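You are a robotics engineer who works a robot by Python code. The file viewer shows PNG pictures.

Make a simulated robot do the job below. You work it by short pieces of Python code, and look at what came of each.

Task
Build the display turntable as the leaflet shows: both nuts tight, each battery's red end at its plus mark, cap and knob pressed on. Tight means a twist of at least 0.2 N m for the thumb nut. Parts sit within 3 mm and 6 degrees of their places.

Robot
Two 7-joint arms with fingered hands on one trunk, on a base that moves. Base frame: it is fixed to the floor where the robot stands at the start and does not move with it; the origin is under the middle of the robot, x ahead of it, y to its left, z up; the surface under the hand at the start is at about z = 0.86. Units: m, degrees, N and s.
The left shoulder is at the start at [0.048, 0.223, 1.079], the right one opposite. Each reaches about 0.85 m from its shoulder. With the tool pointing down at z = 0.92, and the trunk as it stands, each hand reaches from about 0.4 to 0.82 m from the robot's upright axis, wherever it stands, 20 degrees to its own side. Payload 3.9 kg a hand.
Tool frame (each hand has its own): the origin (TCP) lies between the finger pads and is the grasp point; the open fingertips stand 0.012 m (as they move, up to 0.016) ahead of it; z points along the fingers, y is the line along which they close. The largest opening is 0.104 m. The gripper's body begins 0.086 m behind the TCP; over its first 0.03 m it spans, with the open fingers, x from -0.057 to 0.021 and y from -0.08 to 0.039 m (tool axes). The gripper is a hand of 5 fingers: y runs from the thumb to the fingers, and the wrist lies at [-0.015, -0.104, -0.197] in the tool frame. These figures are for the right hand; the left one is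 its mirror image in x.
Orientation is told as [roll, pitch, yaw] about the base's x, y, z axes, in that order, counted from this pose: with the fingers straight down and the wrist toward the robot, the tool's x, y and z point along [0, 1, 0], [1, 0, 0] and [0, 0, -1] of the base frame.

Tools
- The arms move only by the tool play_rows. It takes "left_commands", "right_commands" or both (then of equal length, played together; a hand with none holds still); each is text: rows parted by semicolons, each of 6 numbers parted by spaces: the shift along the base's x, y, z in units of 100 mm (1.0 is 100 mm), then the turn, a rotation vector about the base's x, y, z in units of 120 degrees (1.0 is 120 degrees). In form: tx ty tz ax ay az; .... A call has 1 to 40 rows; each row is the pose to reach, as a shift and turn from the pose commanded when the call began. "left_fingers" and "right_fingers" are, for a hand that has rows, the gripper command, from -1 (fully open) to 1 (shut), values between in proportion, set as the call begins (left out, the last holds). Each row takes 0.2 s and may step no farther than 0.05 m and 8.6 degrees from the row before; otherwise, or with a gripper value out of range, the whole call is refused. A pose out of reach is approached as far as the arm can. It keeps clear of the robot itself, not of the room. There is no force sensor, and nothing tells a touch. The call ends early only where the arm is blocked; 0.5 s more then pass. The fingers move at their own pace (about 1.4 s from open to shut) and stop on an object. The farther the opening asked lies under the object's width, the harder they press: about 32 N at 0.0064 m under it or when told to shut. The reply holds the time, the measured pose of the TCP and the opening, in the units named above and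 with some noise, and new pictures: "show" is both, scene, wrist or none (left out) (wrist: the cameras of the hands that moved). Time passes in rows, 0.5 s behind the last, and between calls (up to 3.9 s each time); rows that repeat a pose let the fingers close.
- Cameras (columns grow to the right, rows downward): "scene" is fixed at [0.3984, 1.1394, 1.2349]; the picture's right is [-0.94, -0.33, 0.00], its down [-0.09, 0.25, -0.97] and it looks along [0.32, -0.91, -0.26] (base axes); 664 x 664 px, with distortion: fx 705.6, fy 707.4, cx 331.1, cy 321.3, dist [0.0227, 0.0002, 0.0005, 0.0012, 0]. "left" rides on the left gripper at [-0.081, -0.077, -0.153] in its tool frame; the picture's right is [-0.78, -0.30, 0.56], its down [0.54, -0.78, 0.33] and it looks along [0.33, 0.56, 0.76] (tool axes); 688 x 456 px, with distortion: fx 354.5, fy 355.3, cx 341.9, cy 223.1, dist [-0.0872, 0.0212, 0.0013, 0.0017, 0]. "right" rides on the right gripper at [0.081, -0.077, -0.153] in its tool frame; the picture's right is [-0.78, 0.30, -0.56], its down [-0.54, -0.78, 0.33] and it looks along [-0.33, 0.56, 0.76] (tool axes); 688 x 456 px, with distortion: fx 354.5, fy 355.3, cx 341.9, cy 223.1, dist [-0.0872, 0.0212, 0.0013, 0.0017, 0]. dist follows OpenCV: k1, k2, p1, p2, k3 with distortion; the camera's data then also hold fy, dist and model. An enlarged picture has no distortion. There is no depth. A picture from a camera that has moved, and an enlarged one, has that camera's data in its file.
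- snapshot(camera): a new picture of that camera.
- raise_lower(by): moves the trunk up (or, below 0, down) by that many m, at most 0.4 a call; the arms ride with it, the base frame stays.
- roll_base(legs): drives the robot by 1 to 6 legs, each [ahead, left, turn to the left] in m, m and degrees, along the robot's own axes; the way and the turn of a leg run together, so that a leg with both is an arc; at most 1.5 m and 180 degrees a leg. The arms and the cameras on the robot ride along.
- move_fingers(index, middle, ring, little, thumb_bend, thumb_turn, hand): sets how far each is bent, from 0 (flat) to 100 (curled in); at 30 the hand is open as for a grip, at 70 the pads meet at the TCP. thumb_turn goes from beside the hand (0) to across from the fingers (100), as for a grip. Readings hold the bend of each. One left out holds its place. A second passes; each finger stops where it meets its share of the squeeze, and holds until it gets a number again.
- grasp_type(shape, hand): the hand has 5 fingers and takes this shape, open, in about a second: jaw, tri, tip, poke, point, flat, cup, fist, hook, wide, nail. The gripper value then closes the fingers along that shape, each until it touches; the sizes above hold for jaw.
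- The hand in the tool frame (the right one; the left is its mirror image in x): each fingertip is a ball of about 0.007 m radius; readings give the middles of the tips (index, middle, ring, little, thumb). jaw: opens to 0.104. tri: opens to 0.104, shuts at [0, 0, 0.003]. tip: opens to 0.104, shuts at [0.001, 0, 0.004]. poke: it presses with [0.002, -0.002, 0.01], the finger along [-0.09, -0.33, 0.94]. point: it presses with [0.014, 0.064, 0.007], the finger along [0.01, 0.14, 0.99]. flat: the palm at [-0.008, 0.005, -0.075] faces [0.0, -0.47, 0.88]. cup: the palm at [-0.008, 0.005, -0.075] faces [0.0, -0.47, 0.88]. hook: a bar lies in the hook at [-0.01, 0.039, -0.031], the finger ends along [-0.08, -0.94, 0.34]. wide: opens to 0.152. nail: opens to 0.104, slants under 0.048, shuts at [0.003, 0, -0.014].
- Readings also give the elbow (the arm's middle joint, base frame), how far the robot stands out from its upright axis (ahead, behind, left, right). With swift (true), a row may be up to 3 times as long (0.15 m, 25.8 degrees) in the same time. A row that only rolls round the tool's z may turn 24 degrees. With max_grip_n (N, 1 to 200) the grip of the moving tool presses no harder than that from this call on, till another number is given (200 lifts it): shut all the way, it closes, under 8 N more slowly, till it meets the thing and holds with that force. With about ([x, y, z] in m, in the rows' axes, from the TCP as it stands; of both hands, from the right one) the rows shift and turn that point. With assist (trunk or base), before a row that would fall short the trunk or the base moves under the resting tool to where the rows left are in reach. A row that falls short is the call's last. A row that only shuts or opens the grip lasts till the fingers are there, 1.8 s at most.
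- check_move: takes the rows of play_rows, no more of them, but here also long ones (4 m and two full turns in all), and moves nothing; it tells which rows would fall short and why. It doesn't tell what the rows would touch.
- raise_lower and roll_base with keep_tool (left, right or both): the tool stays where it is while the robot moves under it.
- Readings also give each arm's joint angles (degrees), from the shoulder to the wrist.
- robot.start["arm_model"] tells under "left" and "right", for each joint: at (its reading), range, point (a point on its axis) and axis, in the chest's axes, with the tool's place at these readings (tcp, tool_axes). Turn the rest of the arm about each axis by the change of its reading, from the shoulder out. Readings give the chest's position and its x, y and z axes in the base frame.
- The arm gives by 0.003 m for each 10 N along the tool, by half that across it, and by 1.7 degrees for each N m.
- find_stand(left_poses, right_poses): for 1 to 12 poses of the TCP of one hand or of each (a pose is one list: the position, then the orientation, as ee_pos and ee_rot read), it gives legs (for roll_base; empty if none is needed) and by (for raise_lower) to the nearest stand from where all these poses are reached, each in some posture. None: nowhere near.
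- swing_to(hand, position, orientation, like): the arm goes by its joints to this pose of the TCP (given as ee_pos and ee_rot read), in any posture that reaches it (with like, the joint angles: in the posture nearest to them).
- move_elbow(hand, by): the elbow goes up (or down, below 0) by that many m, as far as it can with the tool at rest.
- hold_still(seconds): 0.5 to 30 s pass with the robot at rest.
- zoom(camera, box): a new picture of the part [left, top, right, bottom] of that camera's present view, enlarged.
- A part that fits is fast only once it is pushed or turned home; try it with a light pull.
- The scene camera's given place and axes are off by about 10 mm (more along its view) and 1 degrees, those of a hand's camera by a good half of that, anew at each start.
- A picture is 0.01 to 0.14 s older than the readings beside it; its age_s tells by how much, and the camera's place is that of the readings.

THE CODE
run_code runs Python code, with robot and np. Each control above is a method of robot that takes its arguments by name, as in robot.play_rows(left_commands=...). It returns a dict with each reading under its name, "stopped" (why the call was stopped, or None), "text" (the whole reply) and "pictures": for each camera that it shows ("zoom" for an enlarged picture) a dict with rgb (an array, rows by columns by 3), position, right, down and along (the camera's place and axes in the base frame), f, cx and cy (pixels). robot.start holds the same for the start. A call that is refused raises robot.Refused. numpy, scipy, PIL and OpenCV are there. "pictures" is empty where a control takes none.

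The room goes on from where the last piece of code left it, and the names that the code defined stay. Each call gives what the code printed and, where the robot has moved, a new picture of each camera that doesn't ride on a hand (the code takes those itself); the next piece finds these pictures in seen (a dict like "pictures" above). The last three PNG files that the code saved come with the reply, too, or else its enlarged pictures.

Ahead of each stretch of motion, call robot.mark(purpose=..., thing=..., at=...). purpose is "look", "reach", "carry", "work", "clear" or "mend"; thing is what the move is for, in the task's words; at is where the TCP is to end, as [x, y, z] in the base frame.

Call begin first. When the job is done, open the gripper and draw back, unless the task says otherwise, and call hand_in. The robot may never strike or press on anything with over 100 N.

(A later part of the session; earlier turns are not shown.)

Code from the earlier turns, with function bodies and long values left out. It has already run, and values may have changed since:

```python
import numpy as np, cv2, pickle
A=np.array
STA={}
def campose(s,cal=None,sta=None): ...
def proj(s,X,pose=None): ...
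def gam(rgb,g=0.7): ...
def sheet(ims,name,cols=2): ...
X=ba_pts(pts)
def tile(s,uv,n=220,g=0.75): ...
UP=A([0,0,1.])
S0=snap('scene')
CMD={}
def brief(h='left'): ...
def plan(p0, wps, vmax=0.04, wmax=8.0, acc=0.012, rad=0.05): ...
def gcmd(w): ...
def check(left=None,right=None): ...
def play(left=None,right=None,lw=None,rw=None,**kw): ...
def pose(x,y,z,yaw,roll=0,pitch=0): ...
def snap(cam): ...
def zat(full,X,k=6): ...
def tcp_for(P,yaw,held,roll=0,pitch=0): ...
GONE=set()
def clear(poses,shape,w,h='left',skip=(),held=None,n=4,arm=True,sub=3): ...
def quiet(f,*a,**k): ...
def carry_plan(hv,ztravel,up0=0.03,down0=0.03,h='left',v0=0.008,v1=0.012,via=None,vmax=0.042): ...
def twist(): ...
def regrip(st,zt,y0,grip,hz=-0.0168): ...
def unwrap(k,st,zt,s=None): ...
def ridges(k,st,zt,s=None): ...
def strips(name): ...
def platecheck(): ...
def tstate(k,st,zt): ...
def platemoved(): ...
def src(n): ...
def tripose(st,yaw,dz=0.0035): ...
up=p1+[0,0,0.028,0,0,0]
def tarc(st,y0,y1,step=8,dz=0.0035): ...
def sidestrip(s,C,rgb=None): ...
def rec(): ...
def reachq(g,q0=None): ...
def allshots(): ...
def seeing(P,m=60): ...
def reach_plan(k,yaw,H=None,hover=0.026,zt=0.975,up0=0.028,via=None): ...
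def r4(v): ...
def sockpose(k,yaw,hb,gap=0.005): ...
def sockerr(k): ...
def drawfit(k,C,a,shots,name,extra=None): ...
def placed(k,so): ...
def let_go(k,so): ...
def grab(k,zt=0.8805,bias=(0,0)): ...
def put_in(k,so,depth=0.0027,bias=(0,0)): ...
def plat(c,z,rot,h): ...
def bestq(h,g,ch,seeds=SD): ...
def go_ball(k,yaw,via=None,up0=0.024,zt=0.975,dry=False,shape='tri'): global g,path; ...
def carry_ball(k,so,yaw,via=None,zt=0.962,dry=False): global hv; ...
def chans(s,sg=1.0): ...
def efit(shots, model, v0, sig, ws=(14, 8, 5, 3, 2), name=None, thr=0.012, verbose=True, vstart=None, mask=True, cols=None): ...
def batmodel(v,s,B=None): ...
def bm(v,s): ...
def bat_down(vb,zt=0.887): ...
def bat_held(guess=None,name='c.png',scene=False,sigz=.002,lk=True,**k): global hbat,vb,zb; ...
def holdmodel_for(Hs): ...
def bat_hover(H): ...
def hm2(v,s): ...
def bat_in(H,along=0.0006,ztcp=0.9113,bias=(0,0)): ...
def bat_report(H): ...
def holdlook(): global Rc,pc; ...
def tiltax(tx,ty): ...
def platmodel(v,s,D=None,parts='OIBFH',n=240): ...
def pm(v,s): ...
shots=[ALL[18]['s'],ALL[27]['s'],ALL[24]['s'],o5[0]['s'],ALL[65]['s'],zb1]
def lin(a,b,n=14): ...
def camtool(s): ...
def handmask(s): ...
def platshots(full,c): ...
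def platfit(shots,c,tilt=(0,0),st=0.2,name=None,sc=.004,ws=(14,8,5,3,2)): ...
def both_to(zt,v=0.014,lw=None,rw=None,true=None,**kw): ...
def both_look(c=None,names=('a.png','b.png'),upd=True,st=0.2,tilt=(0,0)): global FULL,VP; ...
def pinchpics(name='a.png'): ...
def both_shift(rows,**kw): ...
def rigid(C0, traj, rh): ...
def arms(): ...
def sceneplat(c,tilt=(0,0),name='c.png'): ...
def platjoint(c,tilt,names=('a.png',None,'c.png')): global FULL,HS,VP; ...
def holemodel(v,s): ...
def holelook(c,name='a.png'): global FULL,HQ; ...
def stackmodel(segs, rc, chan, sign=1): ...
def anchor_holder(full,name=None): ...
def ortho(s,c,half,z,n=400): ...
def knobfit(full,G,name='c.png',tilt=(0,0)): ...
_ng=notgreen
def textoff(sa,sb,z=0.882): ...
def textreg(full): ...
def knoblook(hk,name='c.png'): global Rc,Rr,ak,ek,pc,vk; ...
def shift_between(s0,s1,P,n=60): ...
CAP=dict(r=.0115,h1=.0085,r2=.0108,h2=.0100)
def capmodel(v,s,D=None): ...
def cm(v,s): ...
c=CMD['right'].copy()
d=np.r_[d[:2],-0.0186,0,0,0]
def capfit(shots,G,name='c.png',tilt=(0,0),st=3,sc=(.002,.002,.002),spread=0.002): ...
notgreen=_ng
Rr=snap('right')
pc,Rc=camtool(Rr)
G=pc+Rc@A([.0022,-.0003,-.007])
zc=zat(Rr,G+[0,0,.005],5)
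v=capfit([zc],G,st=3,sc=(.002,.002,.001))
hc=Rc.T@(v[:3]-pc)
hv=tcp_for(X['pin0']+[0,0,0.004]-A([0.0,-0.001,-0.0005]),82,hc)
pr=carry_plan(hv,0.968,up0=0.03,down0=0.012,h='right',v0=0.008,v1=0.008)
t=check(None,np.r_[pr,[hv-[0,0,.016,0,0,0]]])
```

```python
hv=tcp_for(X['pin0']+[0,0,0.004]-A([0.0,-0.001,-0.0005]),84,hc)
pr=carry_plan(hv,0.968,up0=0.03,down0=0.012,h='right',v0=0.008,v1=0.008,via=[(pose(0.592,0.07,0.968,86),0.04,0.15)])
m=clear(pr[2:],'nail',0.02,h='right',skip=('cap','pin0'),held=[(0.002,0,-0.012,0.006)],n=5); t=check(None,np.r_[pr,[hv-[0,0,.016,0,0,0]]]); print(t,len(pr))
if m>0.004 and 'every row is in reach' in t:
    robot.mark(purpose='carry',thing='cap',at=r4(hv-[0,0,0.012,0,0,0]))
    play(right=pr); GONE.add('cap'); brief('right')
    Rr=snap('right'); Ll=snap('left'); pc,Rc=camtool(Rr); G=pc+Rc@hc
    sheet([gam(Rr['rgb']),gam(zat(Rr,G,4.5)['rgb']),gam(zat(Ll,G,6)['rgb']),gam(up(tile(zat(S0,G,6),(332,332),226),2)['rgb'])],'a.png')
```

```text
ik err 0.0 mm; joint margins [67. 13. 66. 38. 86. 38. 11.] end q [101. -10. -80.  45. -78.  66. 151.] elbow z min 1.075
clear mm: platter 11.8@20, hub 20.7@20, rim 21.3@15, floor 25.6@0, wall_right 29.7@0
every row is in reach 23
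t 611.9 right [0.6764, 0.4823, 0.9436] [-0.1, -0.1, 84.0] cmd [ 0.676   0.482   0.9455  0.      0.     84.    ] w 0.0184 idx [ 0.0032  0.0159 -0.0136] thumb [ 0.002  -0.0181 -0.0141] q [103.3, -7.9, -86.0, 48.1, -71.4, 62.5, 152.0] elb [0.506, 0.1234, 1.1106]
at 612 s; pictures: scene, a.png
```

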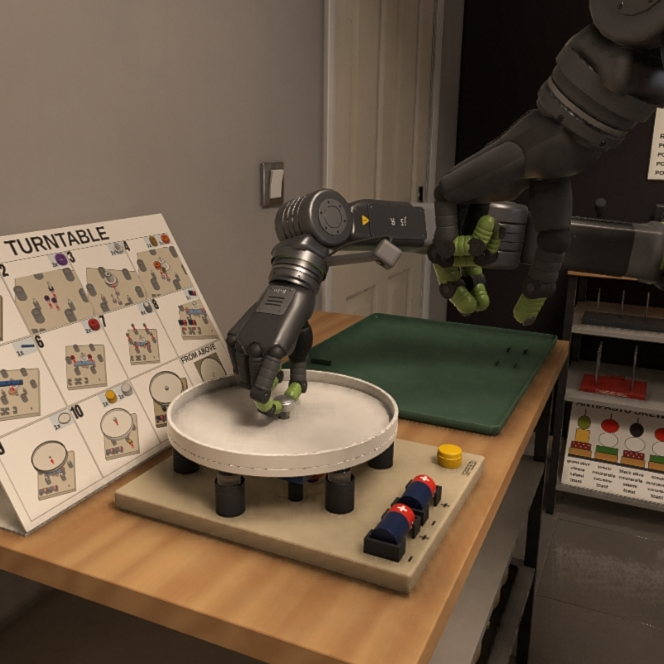

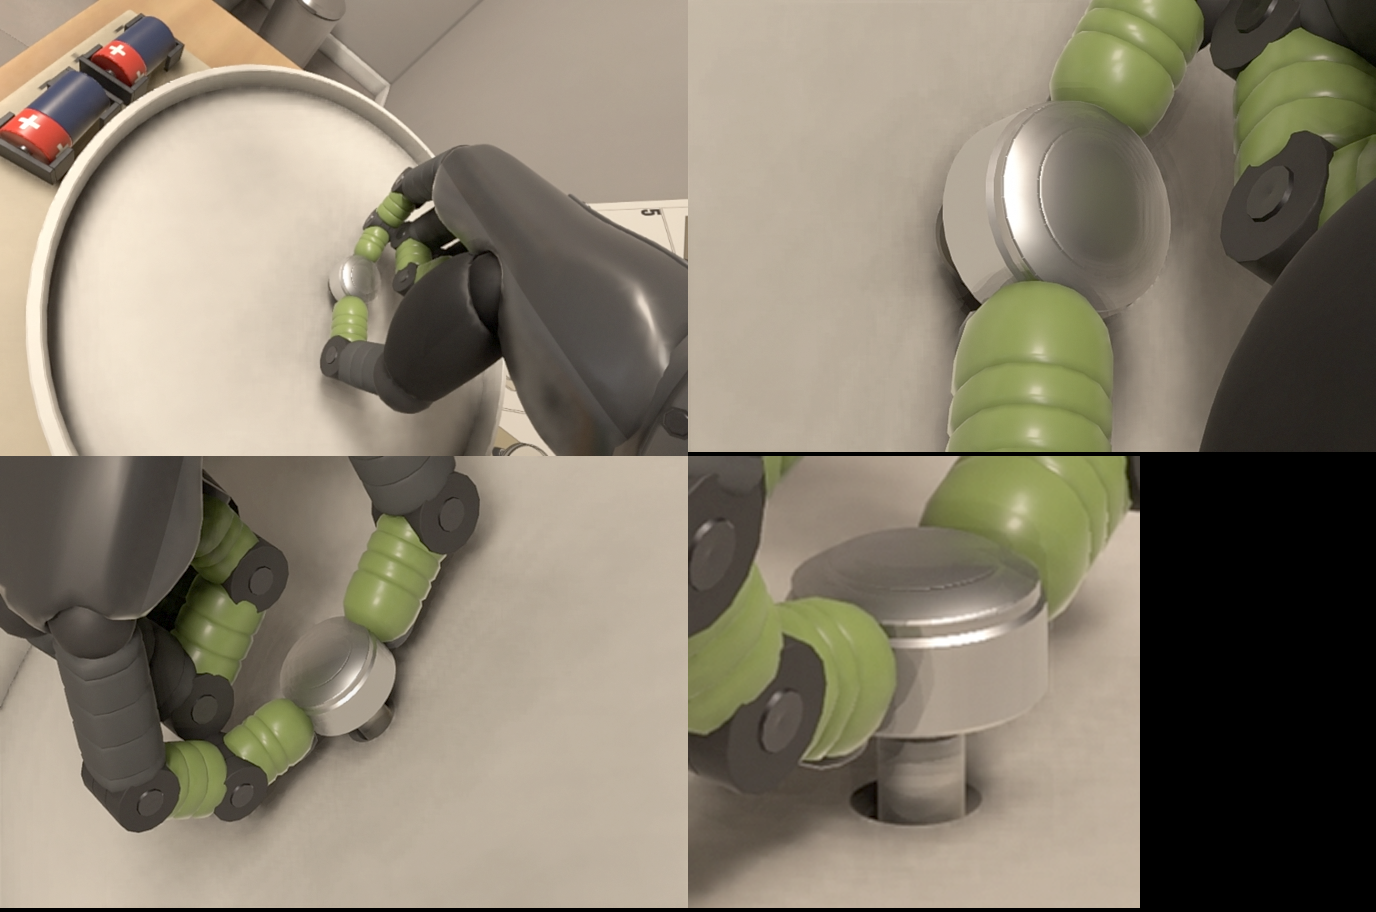

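```python
PCEN=A([0.6739,0.4811,0.9397])
def anchor_plat(full):
    v=platfit(platshots(full,PCEN) if full['cam']=='right' else [zat(full,PCEN,2.3)],PCEN,st=0.05,sc=.002,ws=(10,6,4,2))
    STA.setdefault(full['sta'],np.zeros(6)); STA[full['sta']][:3]-=v[:3]-PCEN
def pinmodel(v,s):
    c=A([v[0],v[1],0.9397]); d=campose(s)[0]-c; e1=A([d[0],d[1],0]); e1/=np.linalg.norm(e1); e2=np.cross(UP,e1); out=[]
    for sg in (1,-1):
        P=c+sg*e2*.00393+np.linspace(.0003,.003,8)[:,None]*UP; out.append((P,P+sg*e2*.001,'lum',0))
    t=np.linspace(-1.5,1.5,30); n=np.cos(t)[:,None]*e1+np.sin(t)[:,None]*e2; P=c+A([v[2],v[3],0])+n*.006; out.append((P,P+n*.001,'lum',-1)); return out
def caplook(hc,name='c.png',pin=True):
    global Rr,Ll,pc,Rc,vc,ec,shots
    Rr=snap('right'); Ll=snap('left'); anchor_plat(Rr); anchor_plat(Ll); pc,Rc=camtool(Rr); G=pc+Rc@hc
    zl_=zat(Ll,G,6); zl_=up(tile(zl_,proj(zl_,G),200),2); zs_=zat(S0,G,6); zs_=up(tile(zs_,proj(zs_,G),226),2); zr_=zat(Rr,G+[0,0,.005],4.5)
    if pin:
        vs=efit([zs_],pinmodel,[*X['pin0'][:2],.0004,.0002],[.0003,.0003,.0003,.0003],ws=(6,4,3),mask=False)
        def pm_(v,s): return pinmodel([v[0],v[1],vs[2],vs[3]],s)
        vl=efit([zl_],pm_,vs[:2],[.001,.001],ws=(10,6,4,3),mask=False); STA[Ll['sta']][:2]-=vl-vs[:2]
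    shots=[zs_,zl_,zr_]; dr=G-campose(Rr)[0]; dr/=np.linalg.norm(dr)
    def m(v,s): return capmodel(np.r_[v[:3]+(v[5:8] if s['cam']=='right' else 0),v[3:5]],s)
    best=None
    for dz in (-.0015,0,.0015):
        for dx in (-.0015,0,.0015):
            v,t=quiet(efit,shots,m,[*G,0,0,0,0,0],[.002,.002,.002,3,3,.0006,.0006,.0006],ws=(12,8,5,3),thr=0.008,vstart=[*(G+[dx,0,dz]),0,0,0,0,0]); s_=float(t.split('inl')[-1])
            if best is None or s_>best[0]: best=(s_,v)
    vc=efit(shots,m,[*G,0,0,0,0,0],[.002,.002,.002,3,3,.0006,.0006,.0006],ws=(4,3,2.5),thr=0.008,vstart=best[1],name=name,cols=2)
    STA[Rr['sta']][:3]-=vc[5:8]; pc,Rc=camtool(Rr); ec=vc[:3]-X['pin0']
    print('TCP',pc,'off',np.round((pc-CMD['right'][:3])*1000,1),'held',np.round(Rc.T@(vc[:3]-pc)*1000,1),'underside vs pin top mm',np.round(ec*1000,1),'gap to platter %.1f'%((vc[2]-0.9397)*1000),'tilt',np.round(vc[3:5],1))
caplook(hc)
```

```text
fit [ 0.6741  0.4831  0.9397 -0.0009  0.0072] sd [0.0001 0.0001 0.0001 0.0483 0.0466] inl 0.12
fit [ 0.674   0.4811  0.9387 -0.0055 -0.0101] sd [0.0003 0.0002 0.0003 0.0476 0.0469] inl 0.75
fit [0.6735 0.4809 0.0005 0.0002] sd [0.0001 0.0002 0.0001 0.0002] inl 0.83
fit [0.6732 0.4809] sd [0.0001 0.0001] inl 0.63
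fit [ 0.6741  0.4805  0.9507  0.5739 -0.6367 -0.0002 -0.0002  0.0004] sd [0.0001 0.0001 0.0001 0.4167 0.5943 0.0002 0.0002 0.0004] inl 0.41
TCP [0.676  0.4801 0.9437] off [-0.1 -1.8 -1.7] held [ 1.8  0.1 -7. ] underside vs pin top mm [ 0.6 -0.5  2. ] gap to platter 11.0 tilt [ 0.6 -0.6]
at 612 s; pictures: c.png
```

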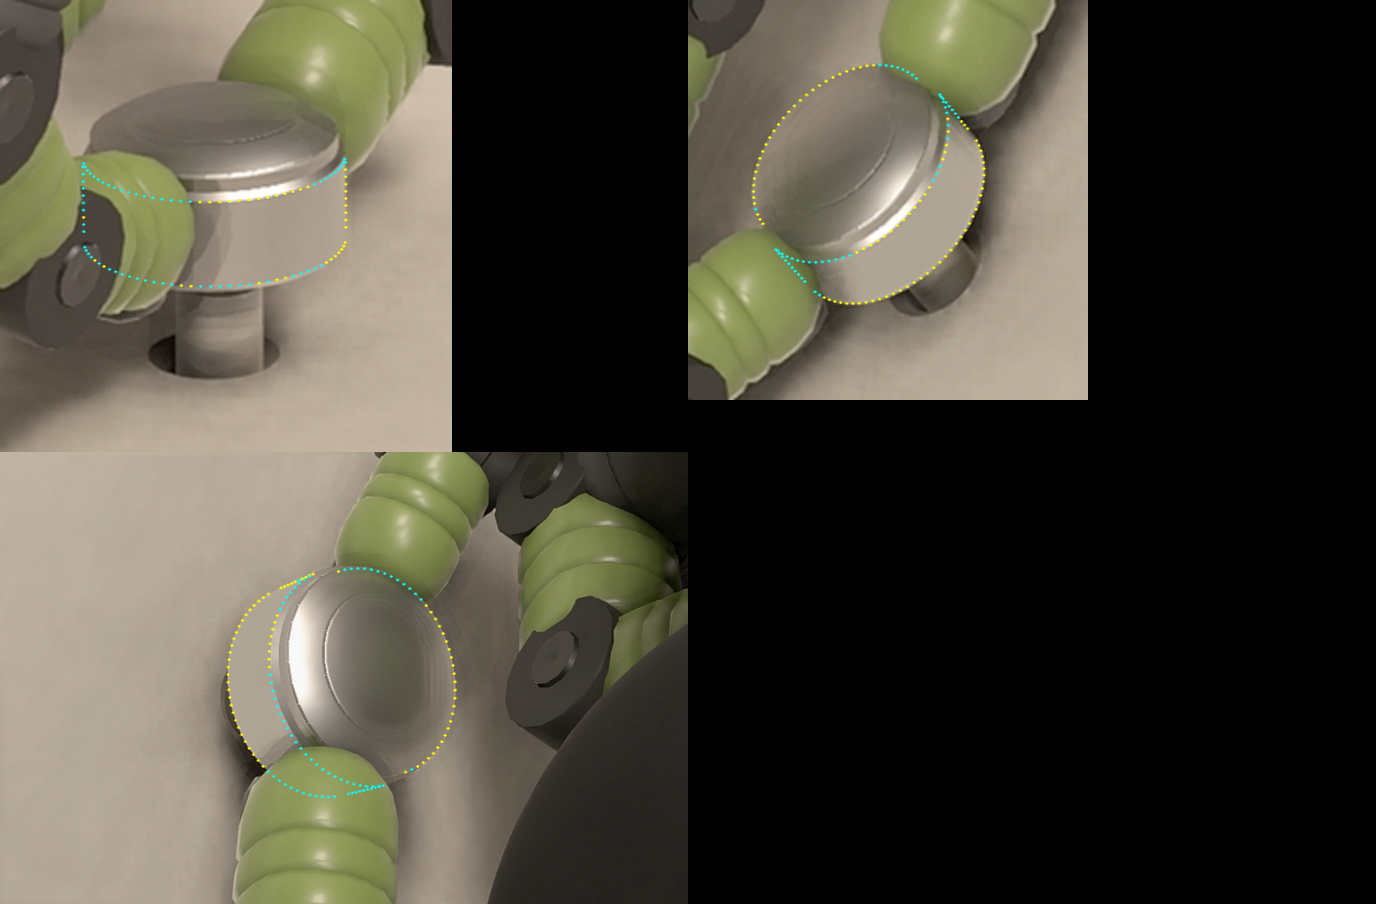

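```python
c=CMD['right'].copy(); d=A([-0.0005,0.0004])
play(right=plan(c,[(c+[*d,-0.001,0,0,0],0.002,0.001),(c+[*d,-0.0085,0,0,0],0.003)],acc=0.003)); brief('right')
caplook(A([.0018,.0001,-.007]),pin=False)
```

```text
t 613.2 right [0.6767, 0.4821, 0.9362] [-0.1, -0.1, 84.0] cmd [ 0.6755  0.4824  0.937   0.      0.     84.    ] w 0.0178 idx [ 0.0032  0.0159 -0.0136] thumb [ 0.002  -0.0181 -0.0141] q [102.7, -7.7, -86.3, 48.5, -71.8, 61.9, 152.1] elb [0.507, 0.1269, 1.1052]
fit [ 0.6748  0.4817  0.9402 -0.0032  0.0063] sd [0.0001 0.0001 0.0002 0.0483 0.0466] inl 0.12
fit [ 0.6742  0.4812  0.9384 -0.0024 -0.0093] sd [0.0003 0.0002 0.0003 0.0477 0.0469] inl 0.73
fit [ 0.6727  0.4806  0.9447  4.1678 -1.3606  0.0003 -0.0003  0.0004] sd [0.0001 0.0001 0.0001 0.3773 0.5641 0.0002 0.0002 0.0004] inl 0.39
TCP [0.6756 0.4805 0.9373] off [ 0.1 -1.9  0.3] held [ 2.9 -0.2 -7.4] underside vs pin top mm [-0.8 -0.3 -4. ] gap to platter 5.0 tilt [ 4.2 -1.4]
at 613 s; pictures: scene, c.png
```

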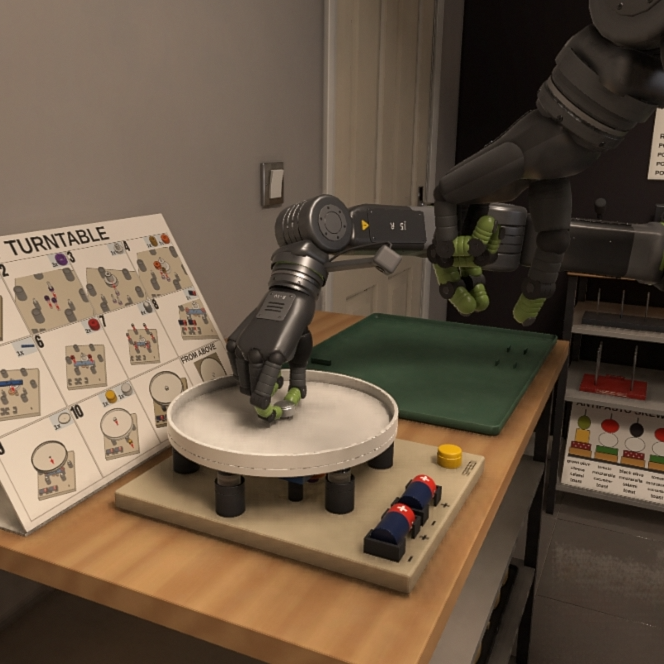

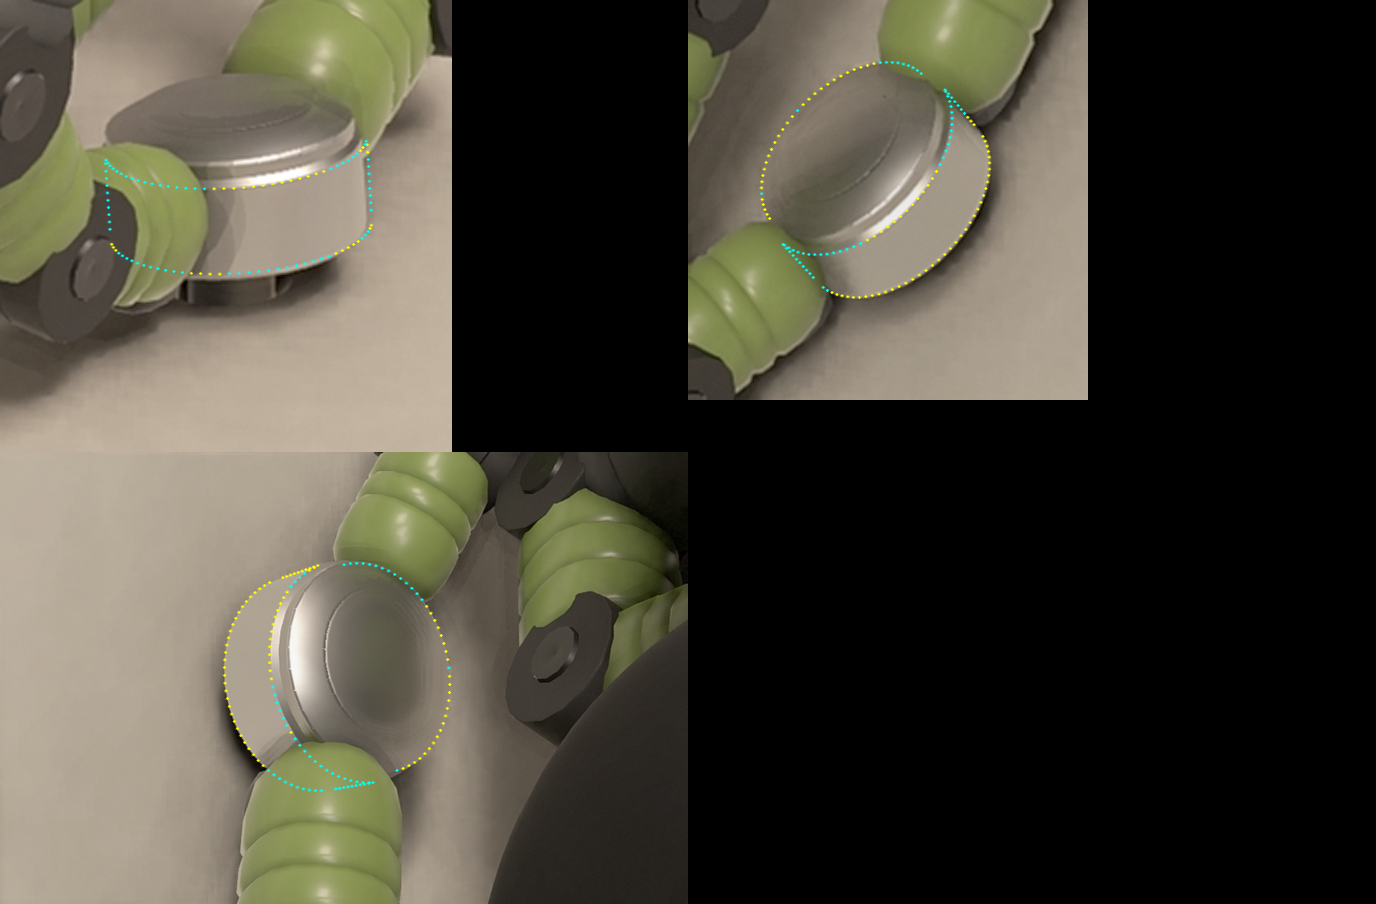

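```python
import inspect,glob
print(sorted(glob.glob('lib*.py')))
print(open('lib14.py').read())
print(CMD)
brief('right')
```

```text
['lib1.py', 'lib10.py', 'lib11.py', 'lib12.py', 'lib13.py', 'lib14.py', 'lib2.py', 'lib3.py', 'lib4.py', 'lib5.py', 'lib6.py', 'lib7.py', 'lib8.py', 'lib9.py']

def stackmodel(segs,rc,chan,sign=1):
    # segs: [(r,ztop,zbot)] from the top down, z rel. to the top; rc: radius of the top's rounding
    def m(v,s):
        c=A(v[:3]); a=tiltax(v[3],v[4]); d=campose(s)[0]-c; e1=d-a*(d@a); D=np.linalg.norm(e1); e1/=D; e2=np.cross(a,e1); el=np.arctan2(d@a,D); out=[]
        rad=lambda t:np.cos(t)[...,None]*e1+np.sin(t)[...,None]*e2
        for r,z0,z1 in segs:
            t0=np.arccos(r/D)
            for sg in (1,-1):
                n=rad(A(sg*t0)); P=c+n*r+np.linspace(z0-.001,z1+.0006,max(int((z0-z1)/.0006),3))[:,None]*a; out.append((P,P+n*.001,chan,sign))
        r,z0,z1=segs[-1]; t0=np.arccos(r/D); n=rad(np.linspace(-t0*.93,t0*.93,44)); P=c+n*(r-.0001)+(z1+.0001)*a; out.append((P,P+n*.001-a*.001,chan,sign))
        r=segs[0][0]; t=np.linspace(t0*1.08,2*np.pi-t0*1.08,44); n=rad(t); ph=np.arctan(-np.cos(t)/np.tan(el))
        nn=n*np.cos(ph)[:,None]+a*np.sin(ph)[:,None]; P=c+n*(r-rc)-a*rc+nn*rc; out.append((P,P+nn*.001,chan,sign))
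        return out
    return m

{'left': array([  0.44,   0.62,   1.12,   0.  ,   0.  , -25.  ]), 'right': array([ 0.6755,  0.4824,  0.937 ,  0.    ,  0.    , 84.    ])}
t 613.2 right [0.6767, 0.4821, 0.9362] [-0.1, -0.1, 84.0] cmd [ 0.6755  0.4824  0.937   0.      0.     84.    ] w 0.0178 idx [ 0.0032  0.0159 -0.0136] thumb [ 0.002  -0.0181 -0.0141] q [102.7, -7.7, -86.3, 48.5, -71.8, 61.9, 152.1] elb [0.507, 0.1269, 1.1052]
at 613 s; pictures: none, as the robot has not moved
```

```python
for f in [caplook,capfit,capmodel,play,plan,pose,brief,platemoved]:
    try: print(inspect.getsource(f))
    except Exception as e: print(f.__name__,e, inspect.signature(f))
caplook(A([.002,0,-.007]),pin=False)
```

```text
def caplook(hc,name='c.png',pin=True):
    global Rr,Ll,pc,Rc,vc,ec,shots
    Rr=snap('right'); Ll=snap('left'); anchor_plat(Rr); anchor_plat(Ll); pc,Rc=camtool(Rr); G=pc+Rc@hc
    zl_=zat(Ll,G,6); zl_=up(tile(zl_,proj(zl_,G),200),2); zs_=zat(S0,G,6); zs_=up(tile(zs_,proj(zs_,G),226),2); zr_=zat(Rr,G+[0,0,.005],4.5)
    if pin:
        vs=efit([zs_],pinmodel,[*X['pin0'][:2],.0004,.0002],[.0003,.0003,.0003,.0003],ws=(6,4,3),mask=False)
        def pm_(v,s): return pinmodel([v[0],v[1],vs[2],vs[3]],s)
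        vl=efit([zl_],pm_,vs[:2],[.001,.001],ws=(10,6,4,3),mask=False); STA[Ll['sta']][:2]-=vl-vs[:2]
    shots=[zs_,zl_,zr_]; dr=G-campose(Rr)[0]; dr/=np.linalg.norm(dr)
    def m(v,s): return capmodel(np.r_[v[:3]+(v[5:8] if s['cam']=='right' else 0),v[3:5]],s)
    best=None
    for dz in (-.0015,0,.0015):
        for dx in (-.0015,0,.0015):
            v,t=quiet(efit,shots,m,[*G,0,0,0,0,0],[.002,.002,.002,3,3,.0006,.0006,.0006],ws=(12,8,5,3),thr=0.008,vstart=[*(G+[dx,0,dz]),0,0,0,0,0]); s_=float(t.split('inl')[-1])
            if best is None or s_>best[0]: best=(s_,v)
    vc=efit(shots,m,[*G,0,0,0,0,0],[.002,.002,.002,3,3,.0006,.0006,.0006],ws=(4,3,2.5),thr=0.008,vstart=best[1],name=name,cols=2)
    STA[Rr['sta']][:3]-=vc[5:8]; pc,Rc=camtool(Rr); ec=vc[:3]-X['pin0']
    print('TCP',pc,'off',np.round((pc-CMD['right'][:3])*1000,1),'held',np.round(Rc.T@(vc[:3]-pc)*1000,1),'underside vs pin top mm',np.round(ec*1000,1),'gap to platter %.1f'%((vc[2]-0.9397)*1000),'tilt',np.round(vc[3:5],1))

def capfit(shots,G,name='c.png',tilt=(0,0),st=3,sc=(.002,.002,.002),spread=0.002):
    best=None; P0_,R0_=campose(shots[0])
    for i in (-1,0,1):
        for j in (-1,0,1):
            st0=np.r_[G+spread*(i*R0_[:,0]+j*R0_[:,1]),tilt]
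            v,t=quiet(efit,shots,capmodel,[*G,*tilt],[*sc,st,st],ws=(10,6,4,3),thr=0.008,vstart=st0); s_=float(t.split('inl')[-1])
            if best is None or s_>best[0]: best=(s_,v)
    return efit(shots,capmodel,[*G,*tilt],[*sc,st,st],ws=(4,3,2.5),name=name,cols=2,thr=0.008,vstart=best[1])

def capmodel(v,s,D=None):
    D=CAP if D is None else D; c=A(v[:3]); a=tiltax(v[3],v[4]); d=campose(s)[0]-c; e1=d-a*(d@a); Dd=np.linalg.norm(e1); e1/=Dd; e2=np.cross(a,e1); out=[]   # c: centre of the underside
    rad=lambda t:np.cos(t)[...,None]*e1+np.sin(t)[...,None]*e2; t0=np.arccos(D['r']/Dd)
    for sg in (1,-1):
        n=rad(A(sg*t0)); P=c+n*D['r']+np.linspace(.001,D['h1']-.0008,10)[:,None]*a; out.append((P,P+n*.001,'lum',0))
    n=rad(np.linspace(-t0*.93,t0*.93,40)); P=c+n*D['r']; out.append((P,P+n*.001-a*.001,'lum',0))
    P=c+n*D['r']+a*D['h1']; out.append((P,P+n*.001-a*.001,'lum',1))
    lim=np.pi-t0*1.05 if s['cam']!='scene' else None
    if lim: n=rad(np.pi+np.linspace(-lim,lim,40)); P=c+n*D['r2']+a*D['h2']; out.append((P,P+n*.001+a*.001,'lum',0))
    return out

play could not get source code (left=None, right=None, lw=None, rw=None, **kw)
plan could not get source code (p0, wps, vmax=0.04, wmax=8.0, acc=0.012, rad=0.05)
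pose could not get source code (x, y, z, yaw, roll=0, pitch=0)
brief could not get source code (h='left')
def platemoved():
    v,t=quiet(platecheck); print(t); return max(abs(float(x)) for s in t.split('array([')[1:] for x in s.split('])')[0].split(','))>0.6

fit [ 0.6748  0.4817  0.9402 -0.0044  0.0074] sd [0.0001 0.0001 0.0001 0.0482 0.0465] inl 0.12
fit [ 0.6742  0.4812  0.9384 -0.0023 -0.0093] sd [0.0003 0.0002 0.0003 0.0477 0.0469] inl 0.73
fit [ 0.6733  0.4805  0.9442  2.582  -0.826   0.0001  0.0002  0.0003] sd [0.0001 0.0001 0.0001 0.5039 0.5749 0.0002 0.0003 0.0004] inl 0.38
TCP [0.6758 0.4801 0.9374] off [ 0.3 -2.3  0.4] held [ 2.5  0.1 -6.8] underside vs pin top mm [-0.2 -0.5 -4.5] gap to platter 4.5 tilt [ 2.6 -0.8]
at 613 s; pictures: c.png
```

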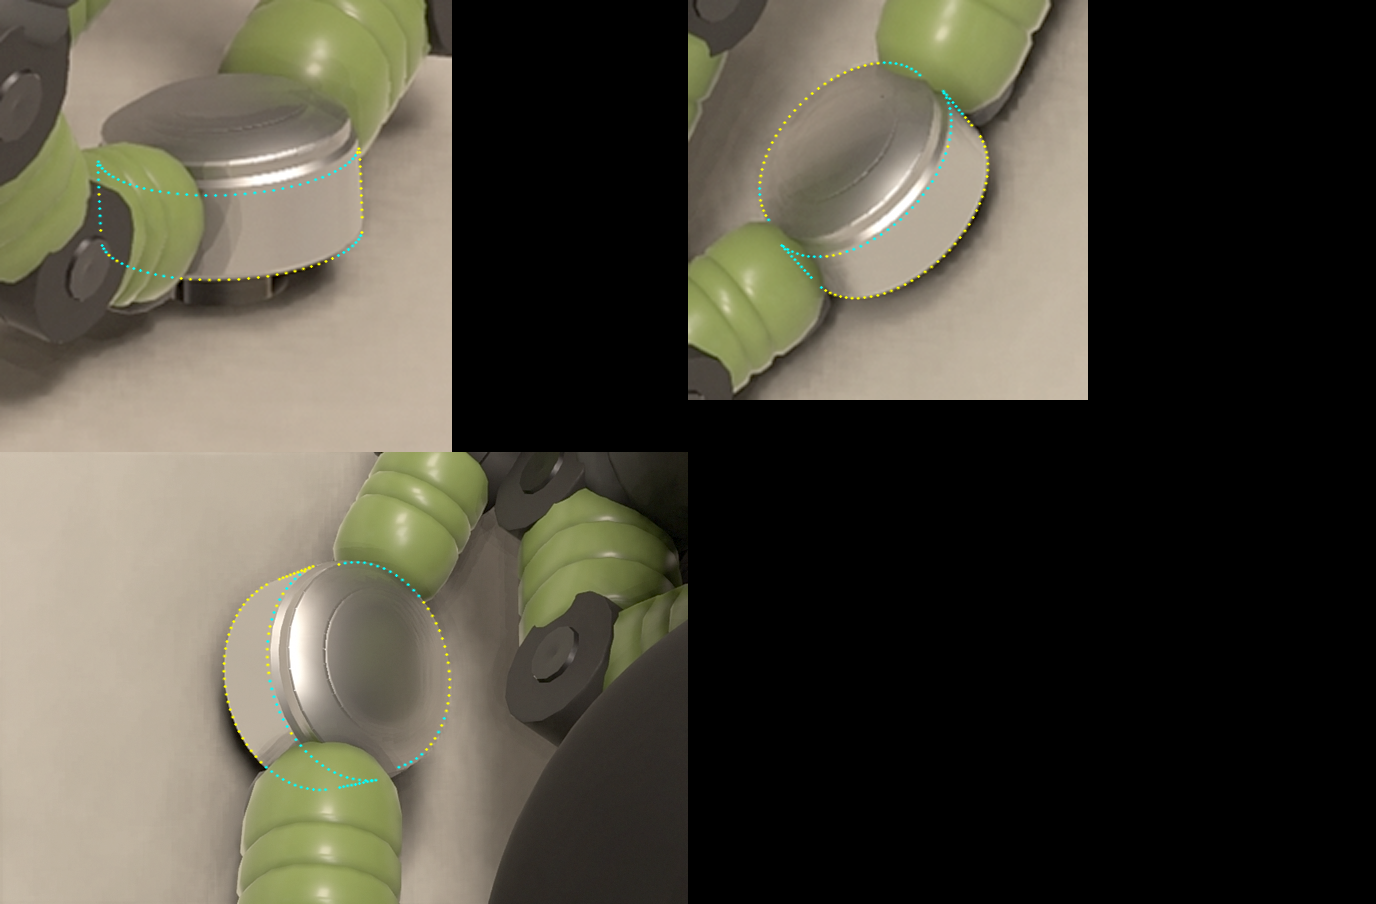

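```python
print(gcmd(0), gcmd(0.034))
robot.mark(purpose='work',thing='cap',at=[0.6755,0.4824,0.931])
c=CMD['right'].copy()
rows=[c+A([0,0,-dz,0,0,0]) for dz in (0.0003,0.001,0.002,0.003,0.0035)]
r=play(right=rows,rw=0,max_grip_n=20)
brief('right')
caplook(A([.0025,0,-.007]),pin=False)
```

```text
1.0 0.34615384615384603
t 614.4 right [0.6766, 0.4836, 0.9339] [-0.1, -0.1, 84.0] cmd [ 0.6755  0.4824  0.9335  0.      0.     84.    ] w 0.0163 idx [ 0.0027  0.0157 -0.013 ] thumb [ 0.0017 -0.0161 -0.0152] q [102.5, -7.7, -86.5, 48.7, -71.9, 61.6, 152.1] elb [0.5066, 0.1254, 1.1042]
fit [ 0.6746  0.482   0.9396 -0.0017 -0.0089] sd [0.0001 0.0003 0.0002 0.049  0.0477] inl 0.09
fit [ 0.6741  0.4812  0.9386 -0.0046 -0.0113] sd [0.0003 0.0002 0.0003 0.0477 0.047 ] inl 0.73
fit [ 0.6731  0.4807  0.9406  3.7618  0.6801 -0.0003  0.0005  0.0004] sd [0.0001 0.0001 0.0001 0.373  0.5872 0.0002 0.0002 0.0004] inl 0.43
TCP [0.676  0.4806 0.9335] off [ 0.5 -1.8  0. ] held [ 3.  -0.3 -7.1] underside vs pin top mm [-0.5 -0.3 -8. ] gap to platter 0.9 tilt [3.8 0.7]
at 614 s; pictures: scene, c.png
```

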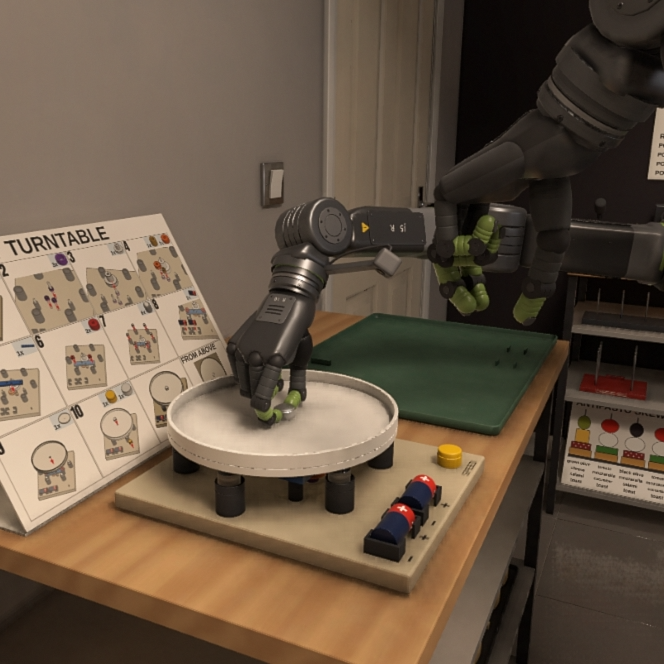

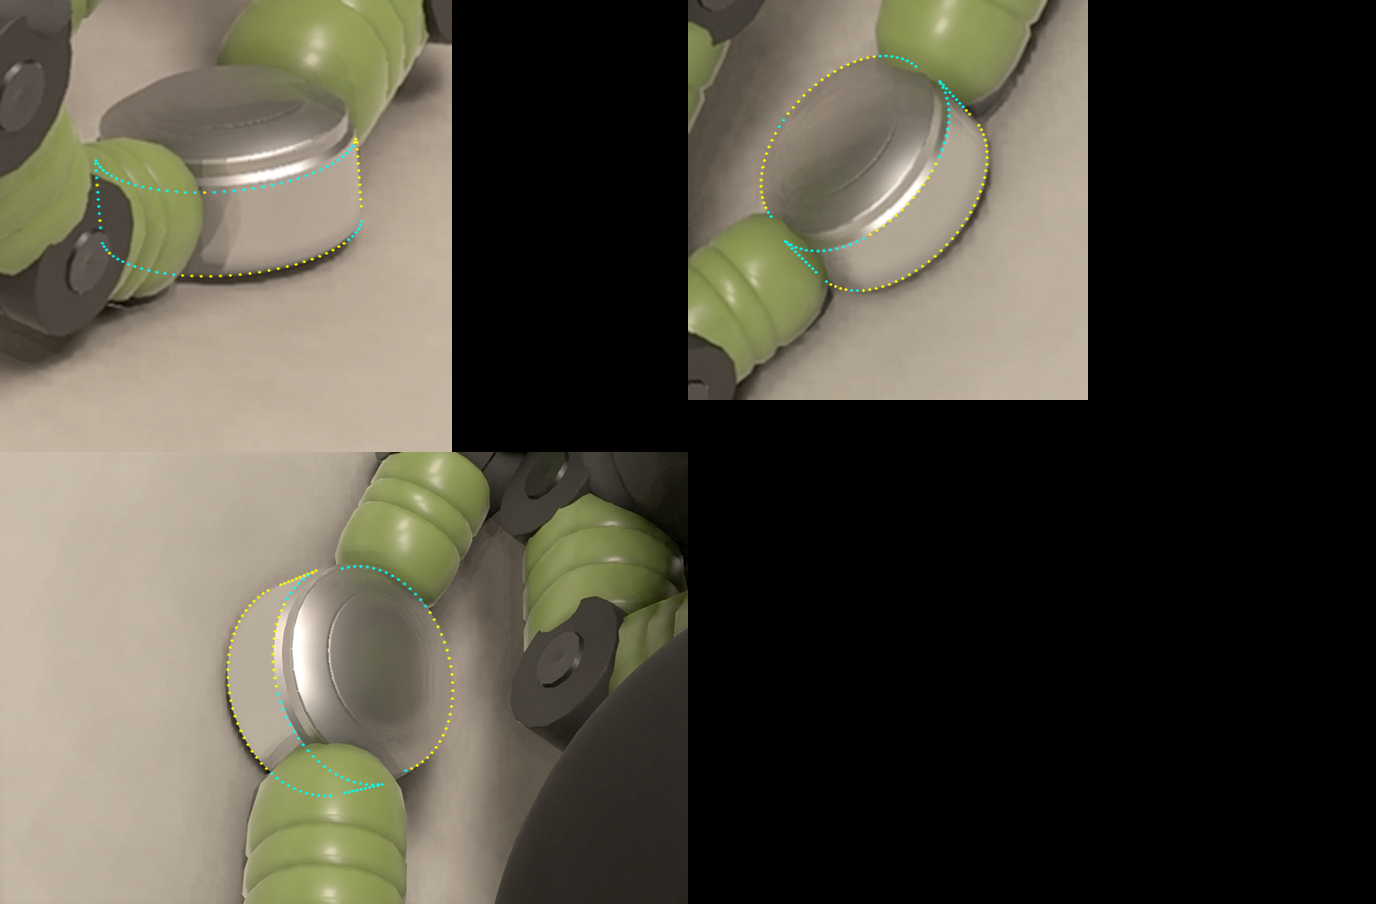

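```python
robot.mark(purpose='work',thing='cap',at=[0.6758,0.4826,0.9285])
c=CMD['right'].copy()
rows=[c+A([0.0003*f,0.0002*f,-0.005*f,0,0,0]) for f in (0.15,0.4,0.65,0.85,1.0)]
r=play(right=rows)
brief('right')
caplook(A([.003,0,-.0075]),pin=False)
```

```text
t 615.6 right [0.6767, 0.4814, 0.9338] [0.0, -0.4, 83.9] cmd [ 0.6758  0.4826  0.9285  0.      0.     84.    ] w 0.0166 idx [ 0.0027  0.0157 -0.013 ] thumb [ 0.0017 -0.0161 -0.0152] q [102.2, -7.9, -86.4, 48.2, -71.9, 61.4, 151.7] elb [0.5073, 0.1247, 1.1045]
fit [ 0.674   0.4826  0.9401 -0.0043 -0.0047] sd [0.0001 0.0002 0.0002 0.0491 0.0477] inl 0.10
fit [ 0.6744  0.4813  0.9385 -0.0031 -0.009 ] sd [0.0003 0.0002 0.0003 0.0477 0.047 ] inl 0.73
fit [0.6731 0.4808 0.9398 0.1888 0.8019 0.0001 0.0004 0.0004] sd [0.0001 0.0001 0.0001 0.4511 0.6975 0.0002 0.0002 0.0004] inl 0.35
TCP [0.6761 0.4807 0.9329] off [ 0.3 -1.9  4.4] held [ 3.  -0.2 -7. ] underside vs pin top mm [-0.4 -0.1 -8.8] gap to platter 0.1 tilt [0.2 0.8]
at 616 s; pictures: scene, c.png
```

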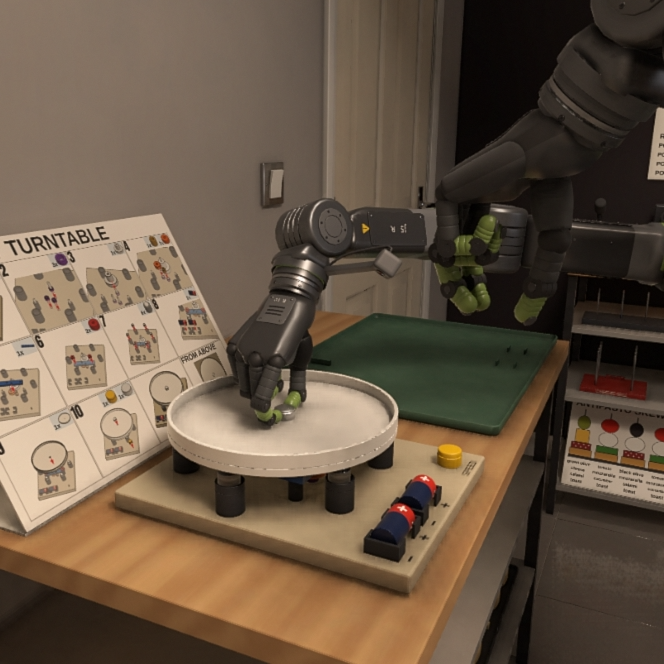

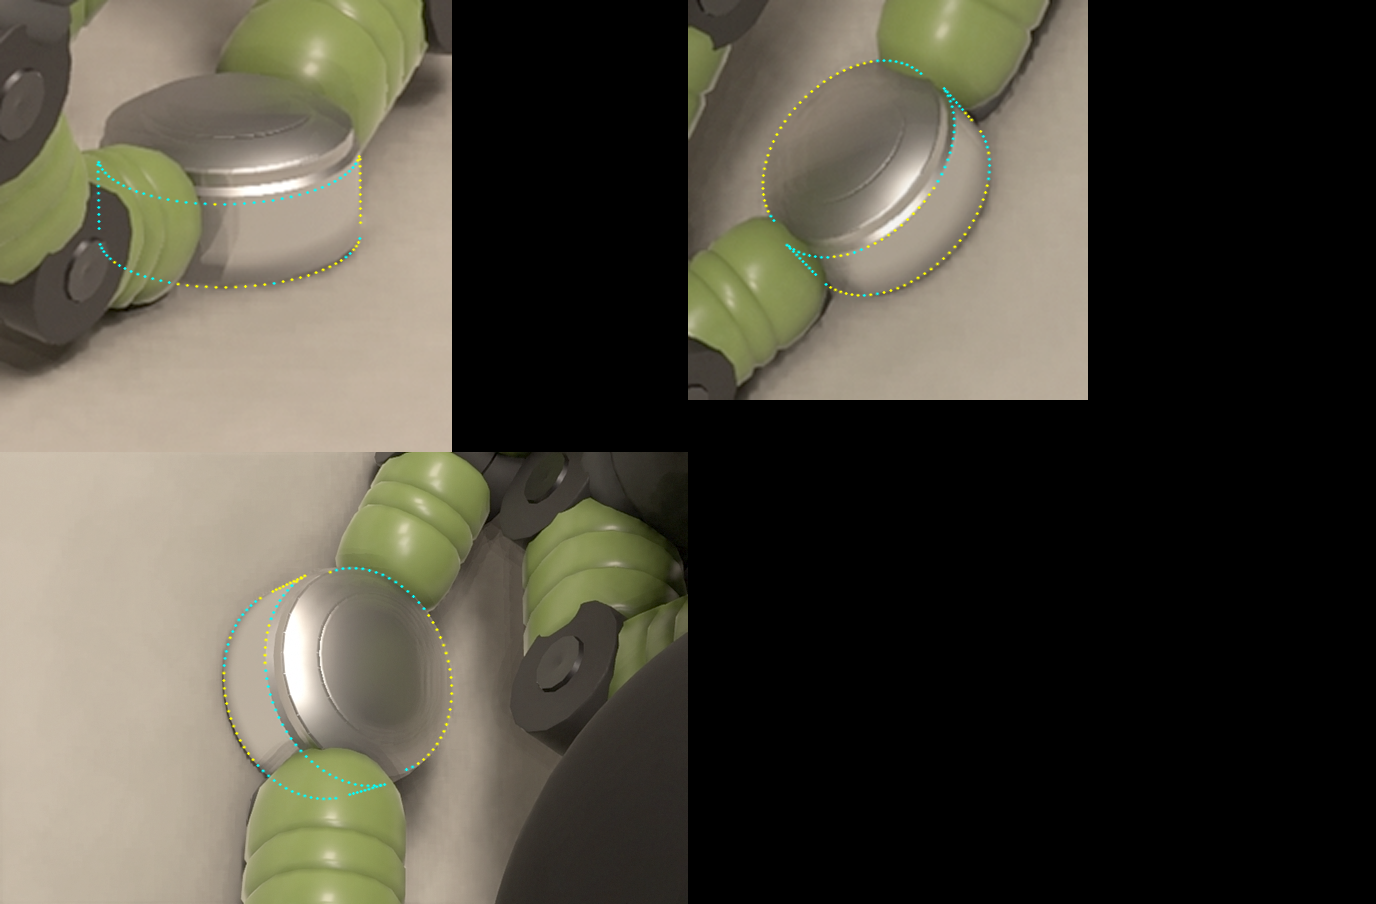

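```python
robot.mark(purpose='work',thing='cap',at=[0.6758,0.4826,0.925])
c=CMD['right'].copy()
rows=[c+A([0,0,-0.0035*f,0,0,0]) for f in (0.3,0.7,1.0)]
r=play(right=rows)
brief('right')
caplook(A([.003,0,-.0072]),pin=False)
vP=vc.copy(); pcP=pc.copy(); shotsP=list(shots)
```

```text
t 616.5 right [0.6768, 0.4813, 0.9334] [-0.2, -0.6, 83.7] cmd [ 0.6758  0.4826  0.925   0.      0.     84.    ] w 0.0174 idx [ 0.0028  0.0168 -0.0142] thumb [ 0.0017 -0.0161 -0.0152] q [102.1, -7.8, -86.4, 48.2, -71.9, 61.2, 151.7] elb [0.5073, 0.1247, 1.1045]
fit [ 0.6735  0.4834  0.9391 -0.0012  0.006 ] sd [0.0001 0.0001 0.0001 0.0483 0.0459] inl 0.11
fit [ 0.6732  0.4812  0.9405 -0.009  -0.0029] sd [0.0003 0.0002 0.0003 0.0477 0.0469] inl 0.73
fit [ 0.6725  0.481   0.9404  0.4825 -0.0676  0.0004 -0.0003  0.0003] sd [0.0001 0.0001 0.0001 0.3802 0.5897 0.0002 0.0002 0.0004] inl 0.38
TCP [0.6755 0.4806 0.933 ] off [-0.4 -2.   8. ] held [ 2.9  0.1 -7.4] underside vs pin top mm [-1.   0.  -8.2] gap to platter 0.7 tilt [ 0.5 -0.1]
at 617 s; pictures: scene, c.png
```

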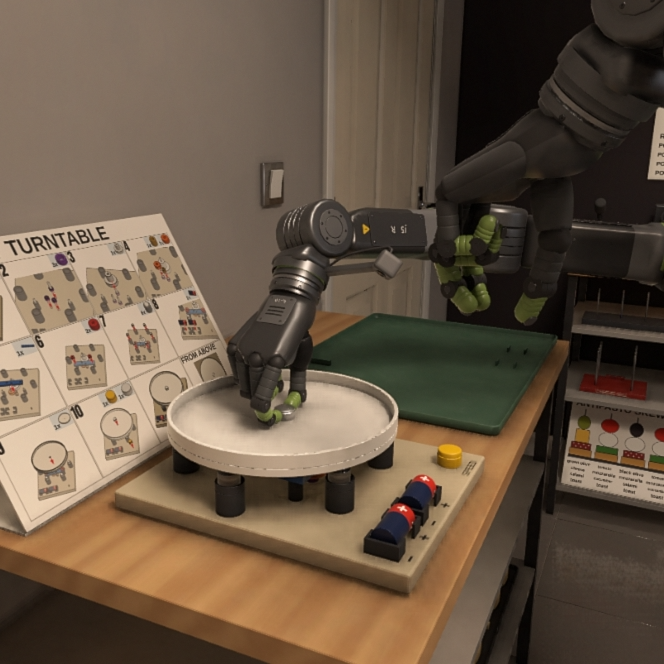

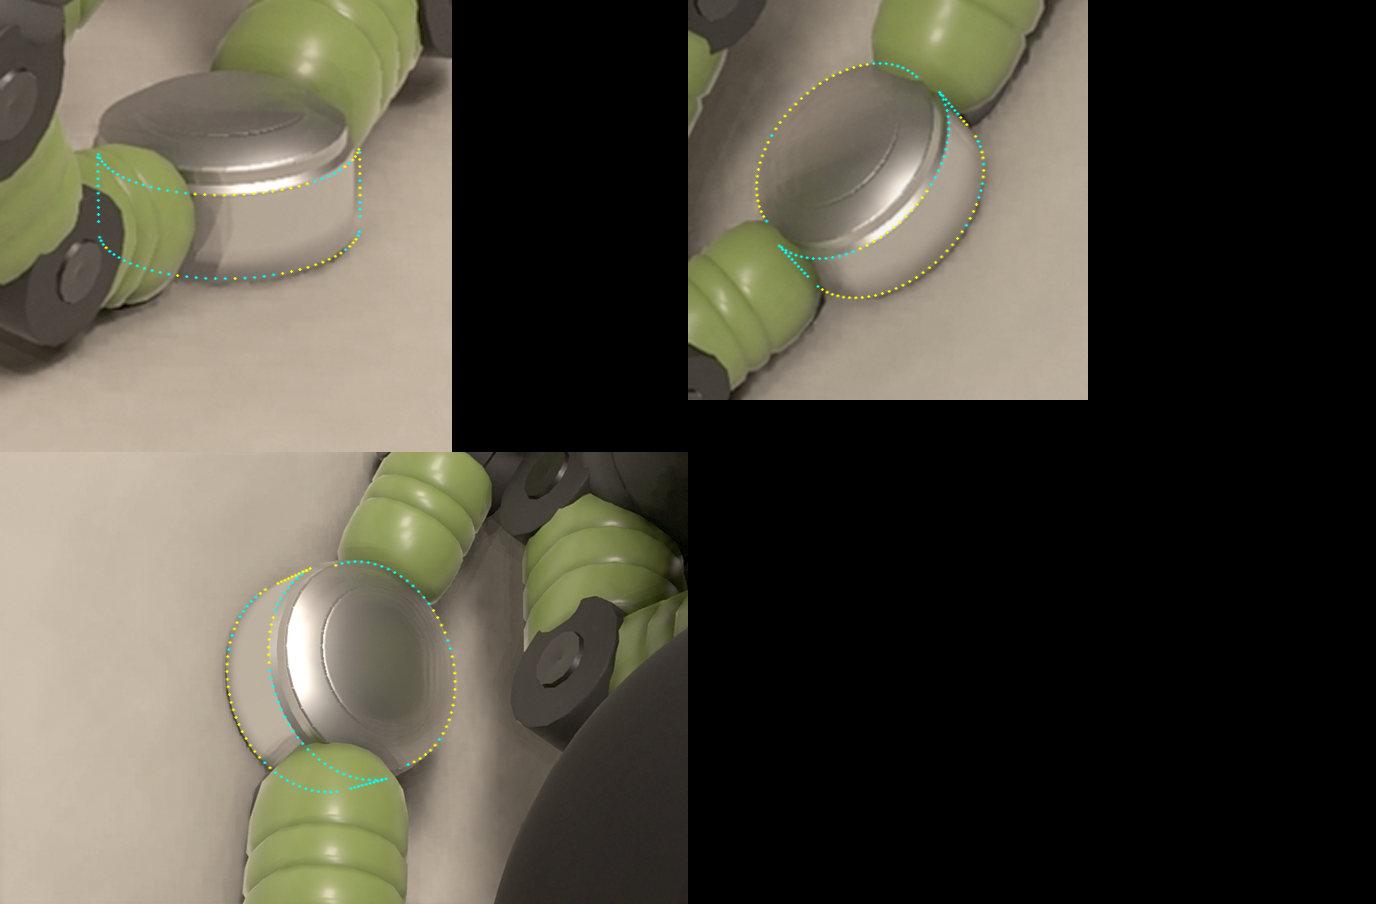

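```python
Gc=A([0.6735,0.4809,0.945])
def capshot():
    z=zat(S0,Gc,6); return up(tile(z,proj(z,Gc),226),2)
s_press=capshot()
robot.mark(purpose='work',thing='cap',at=[0.6758,0.4826,0.9368])
c=CMD['right'].copy()
rows=[c+A([0,0,0.0118*f,0,0,0]) for f in (0.2,0.5,0.75,0.92,1.0)]
r=play(right=rows)
brief('right')
s_pull=capshot()
caplook(A([.003,0,-.0072]),pin=False)
sheet([s_press['rgb'],s_pull['rgb']],'d.png',2)
```

```text
t 617.7 right [0.6757, 0.4827, 0.9349] [-0.1, 0.0, 83.9] cmd [ 0.6758  0.4826  0.9368  0.      0.     84.    ] w 0.0158 idx [ 0.0027  0.0148 -0.013 ] thumb [ 0.0025 -0.0168 -0.0143] q [102.6, -7.9, -86.5, 48.4, -71.8, 61.8, 152.0] elb [0.5087, 0.1259, 1.1044]
fit [ 0.6739  0.4816  0.9392 -0.0041 -0.0074] sd [0.0001 0.0002 0.0002 0.0488 0.0474] inl 0.10
fit [ 0.6744  0.4826  0.9399 -0.0071 -0.0068] sd [0.0003 0.0002 0.0003 0.0476 0.0469] inl 0.74
fit [0.6735 0.4808 0.9406 0.3434 0.5501 0.0003 0.0006 0.0005] sd [0.0001 0.0001 0.0001 0.4222 0.6874 0.0002 0.0002 0.0004] inl 0.39
TCP [0.6767 0.481  0.9335] off [ 0.8 -1.6 -3.3] held [ 3.1 -0.6 -7.1] underside vs pin top mm [-0.  -0.2 -8. ] gap to platter 0.9 tilt [0.3 0.6]
at 618 s; pictures: scene, c.png, d.png
```

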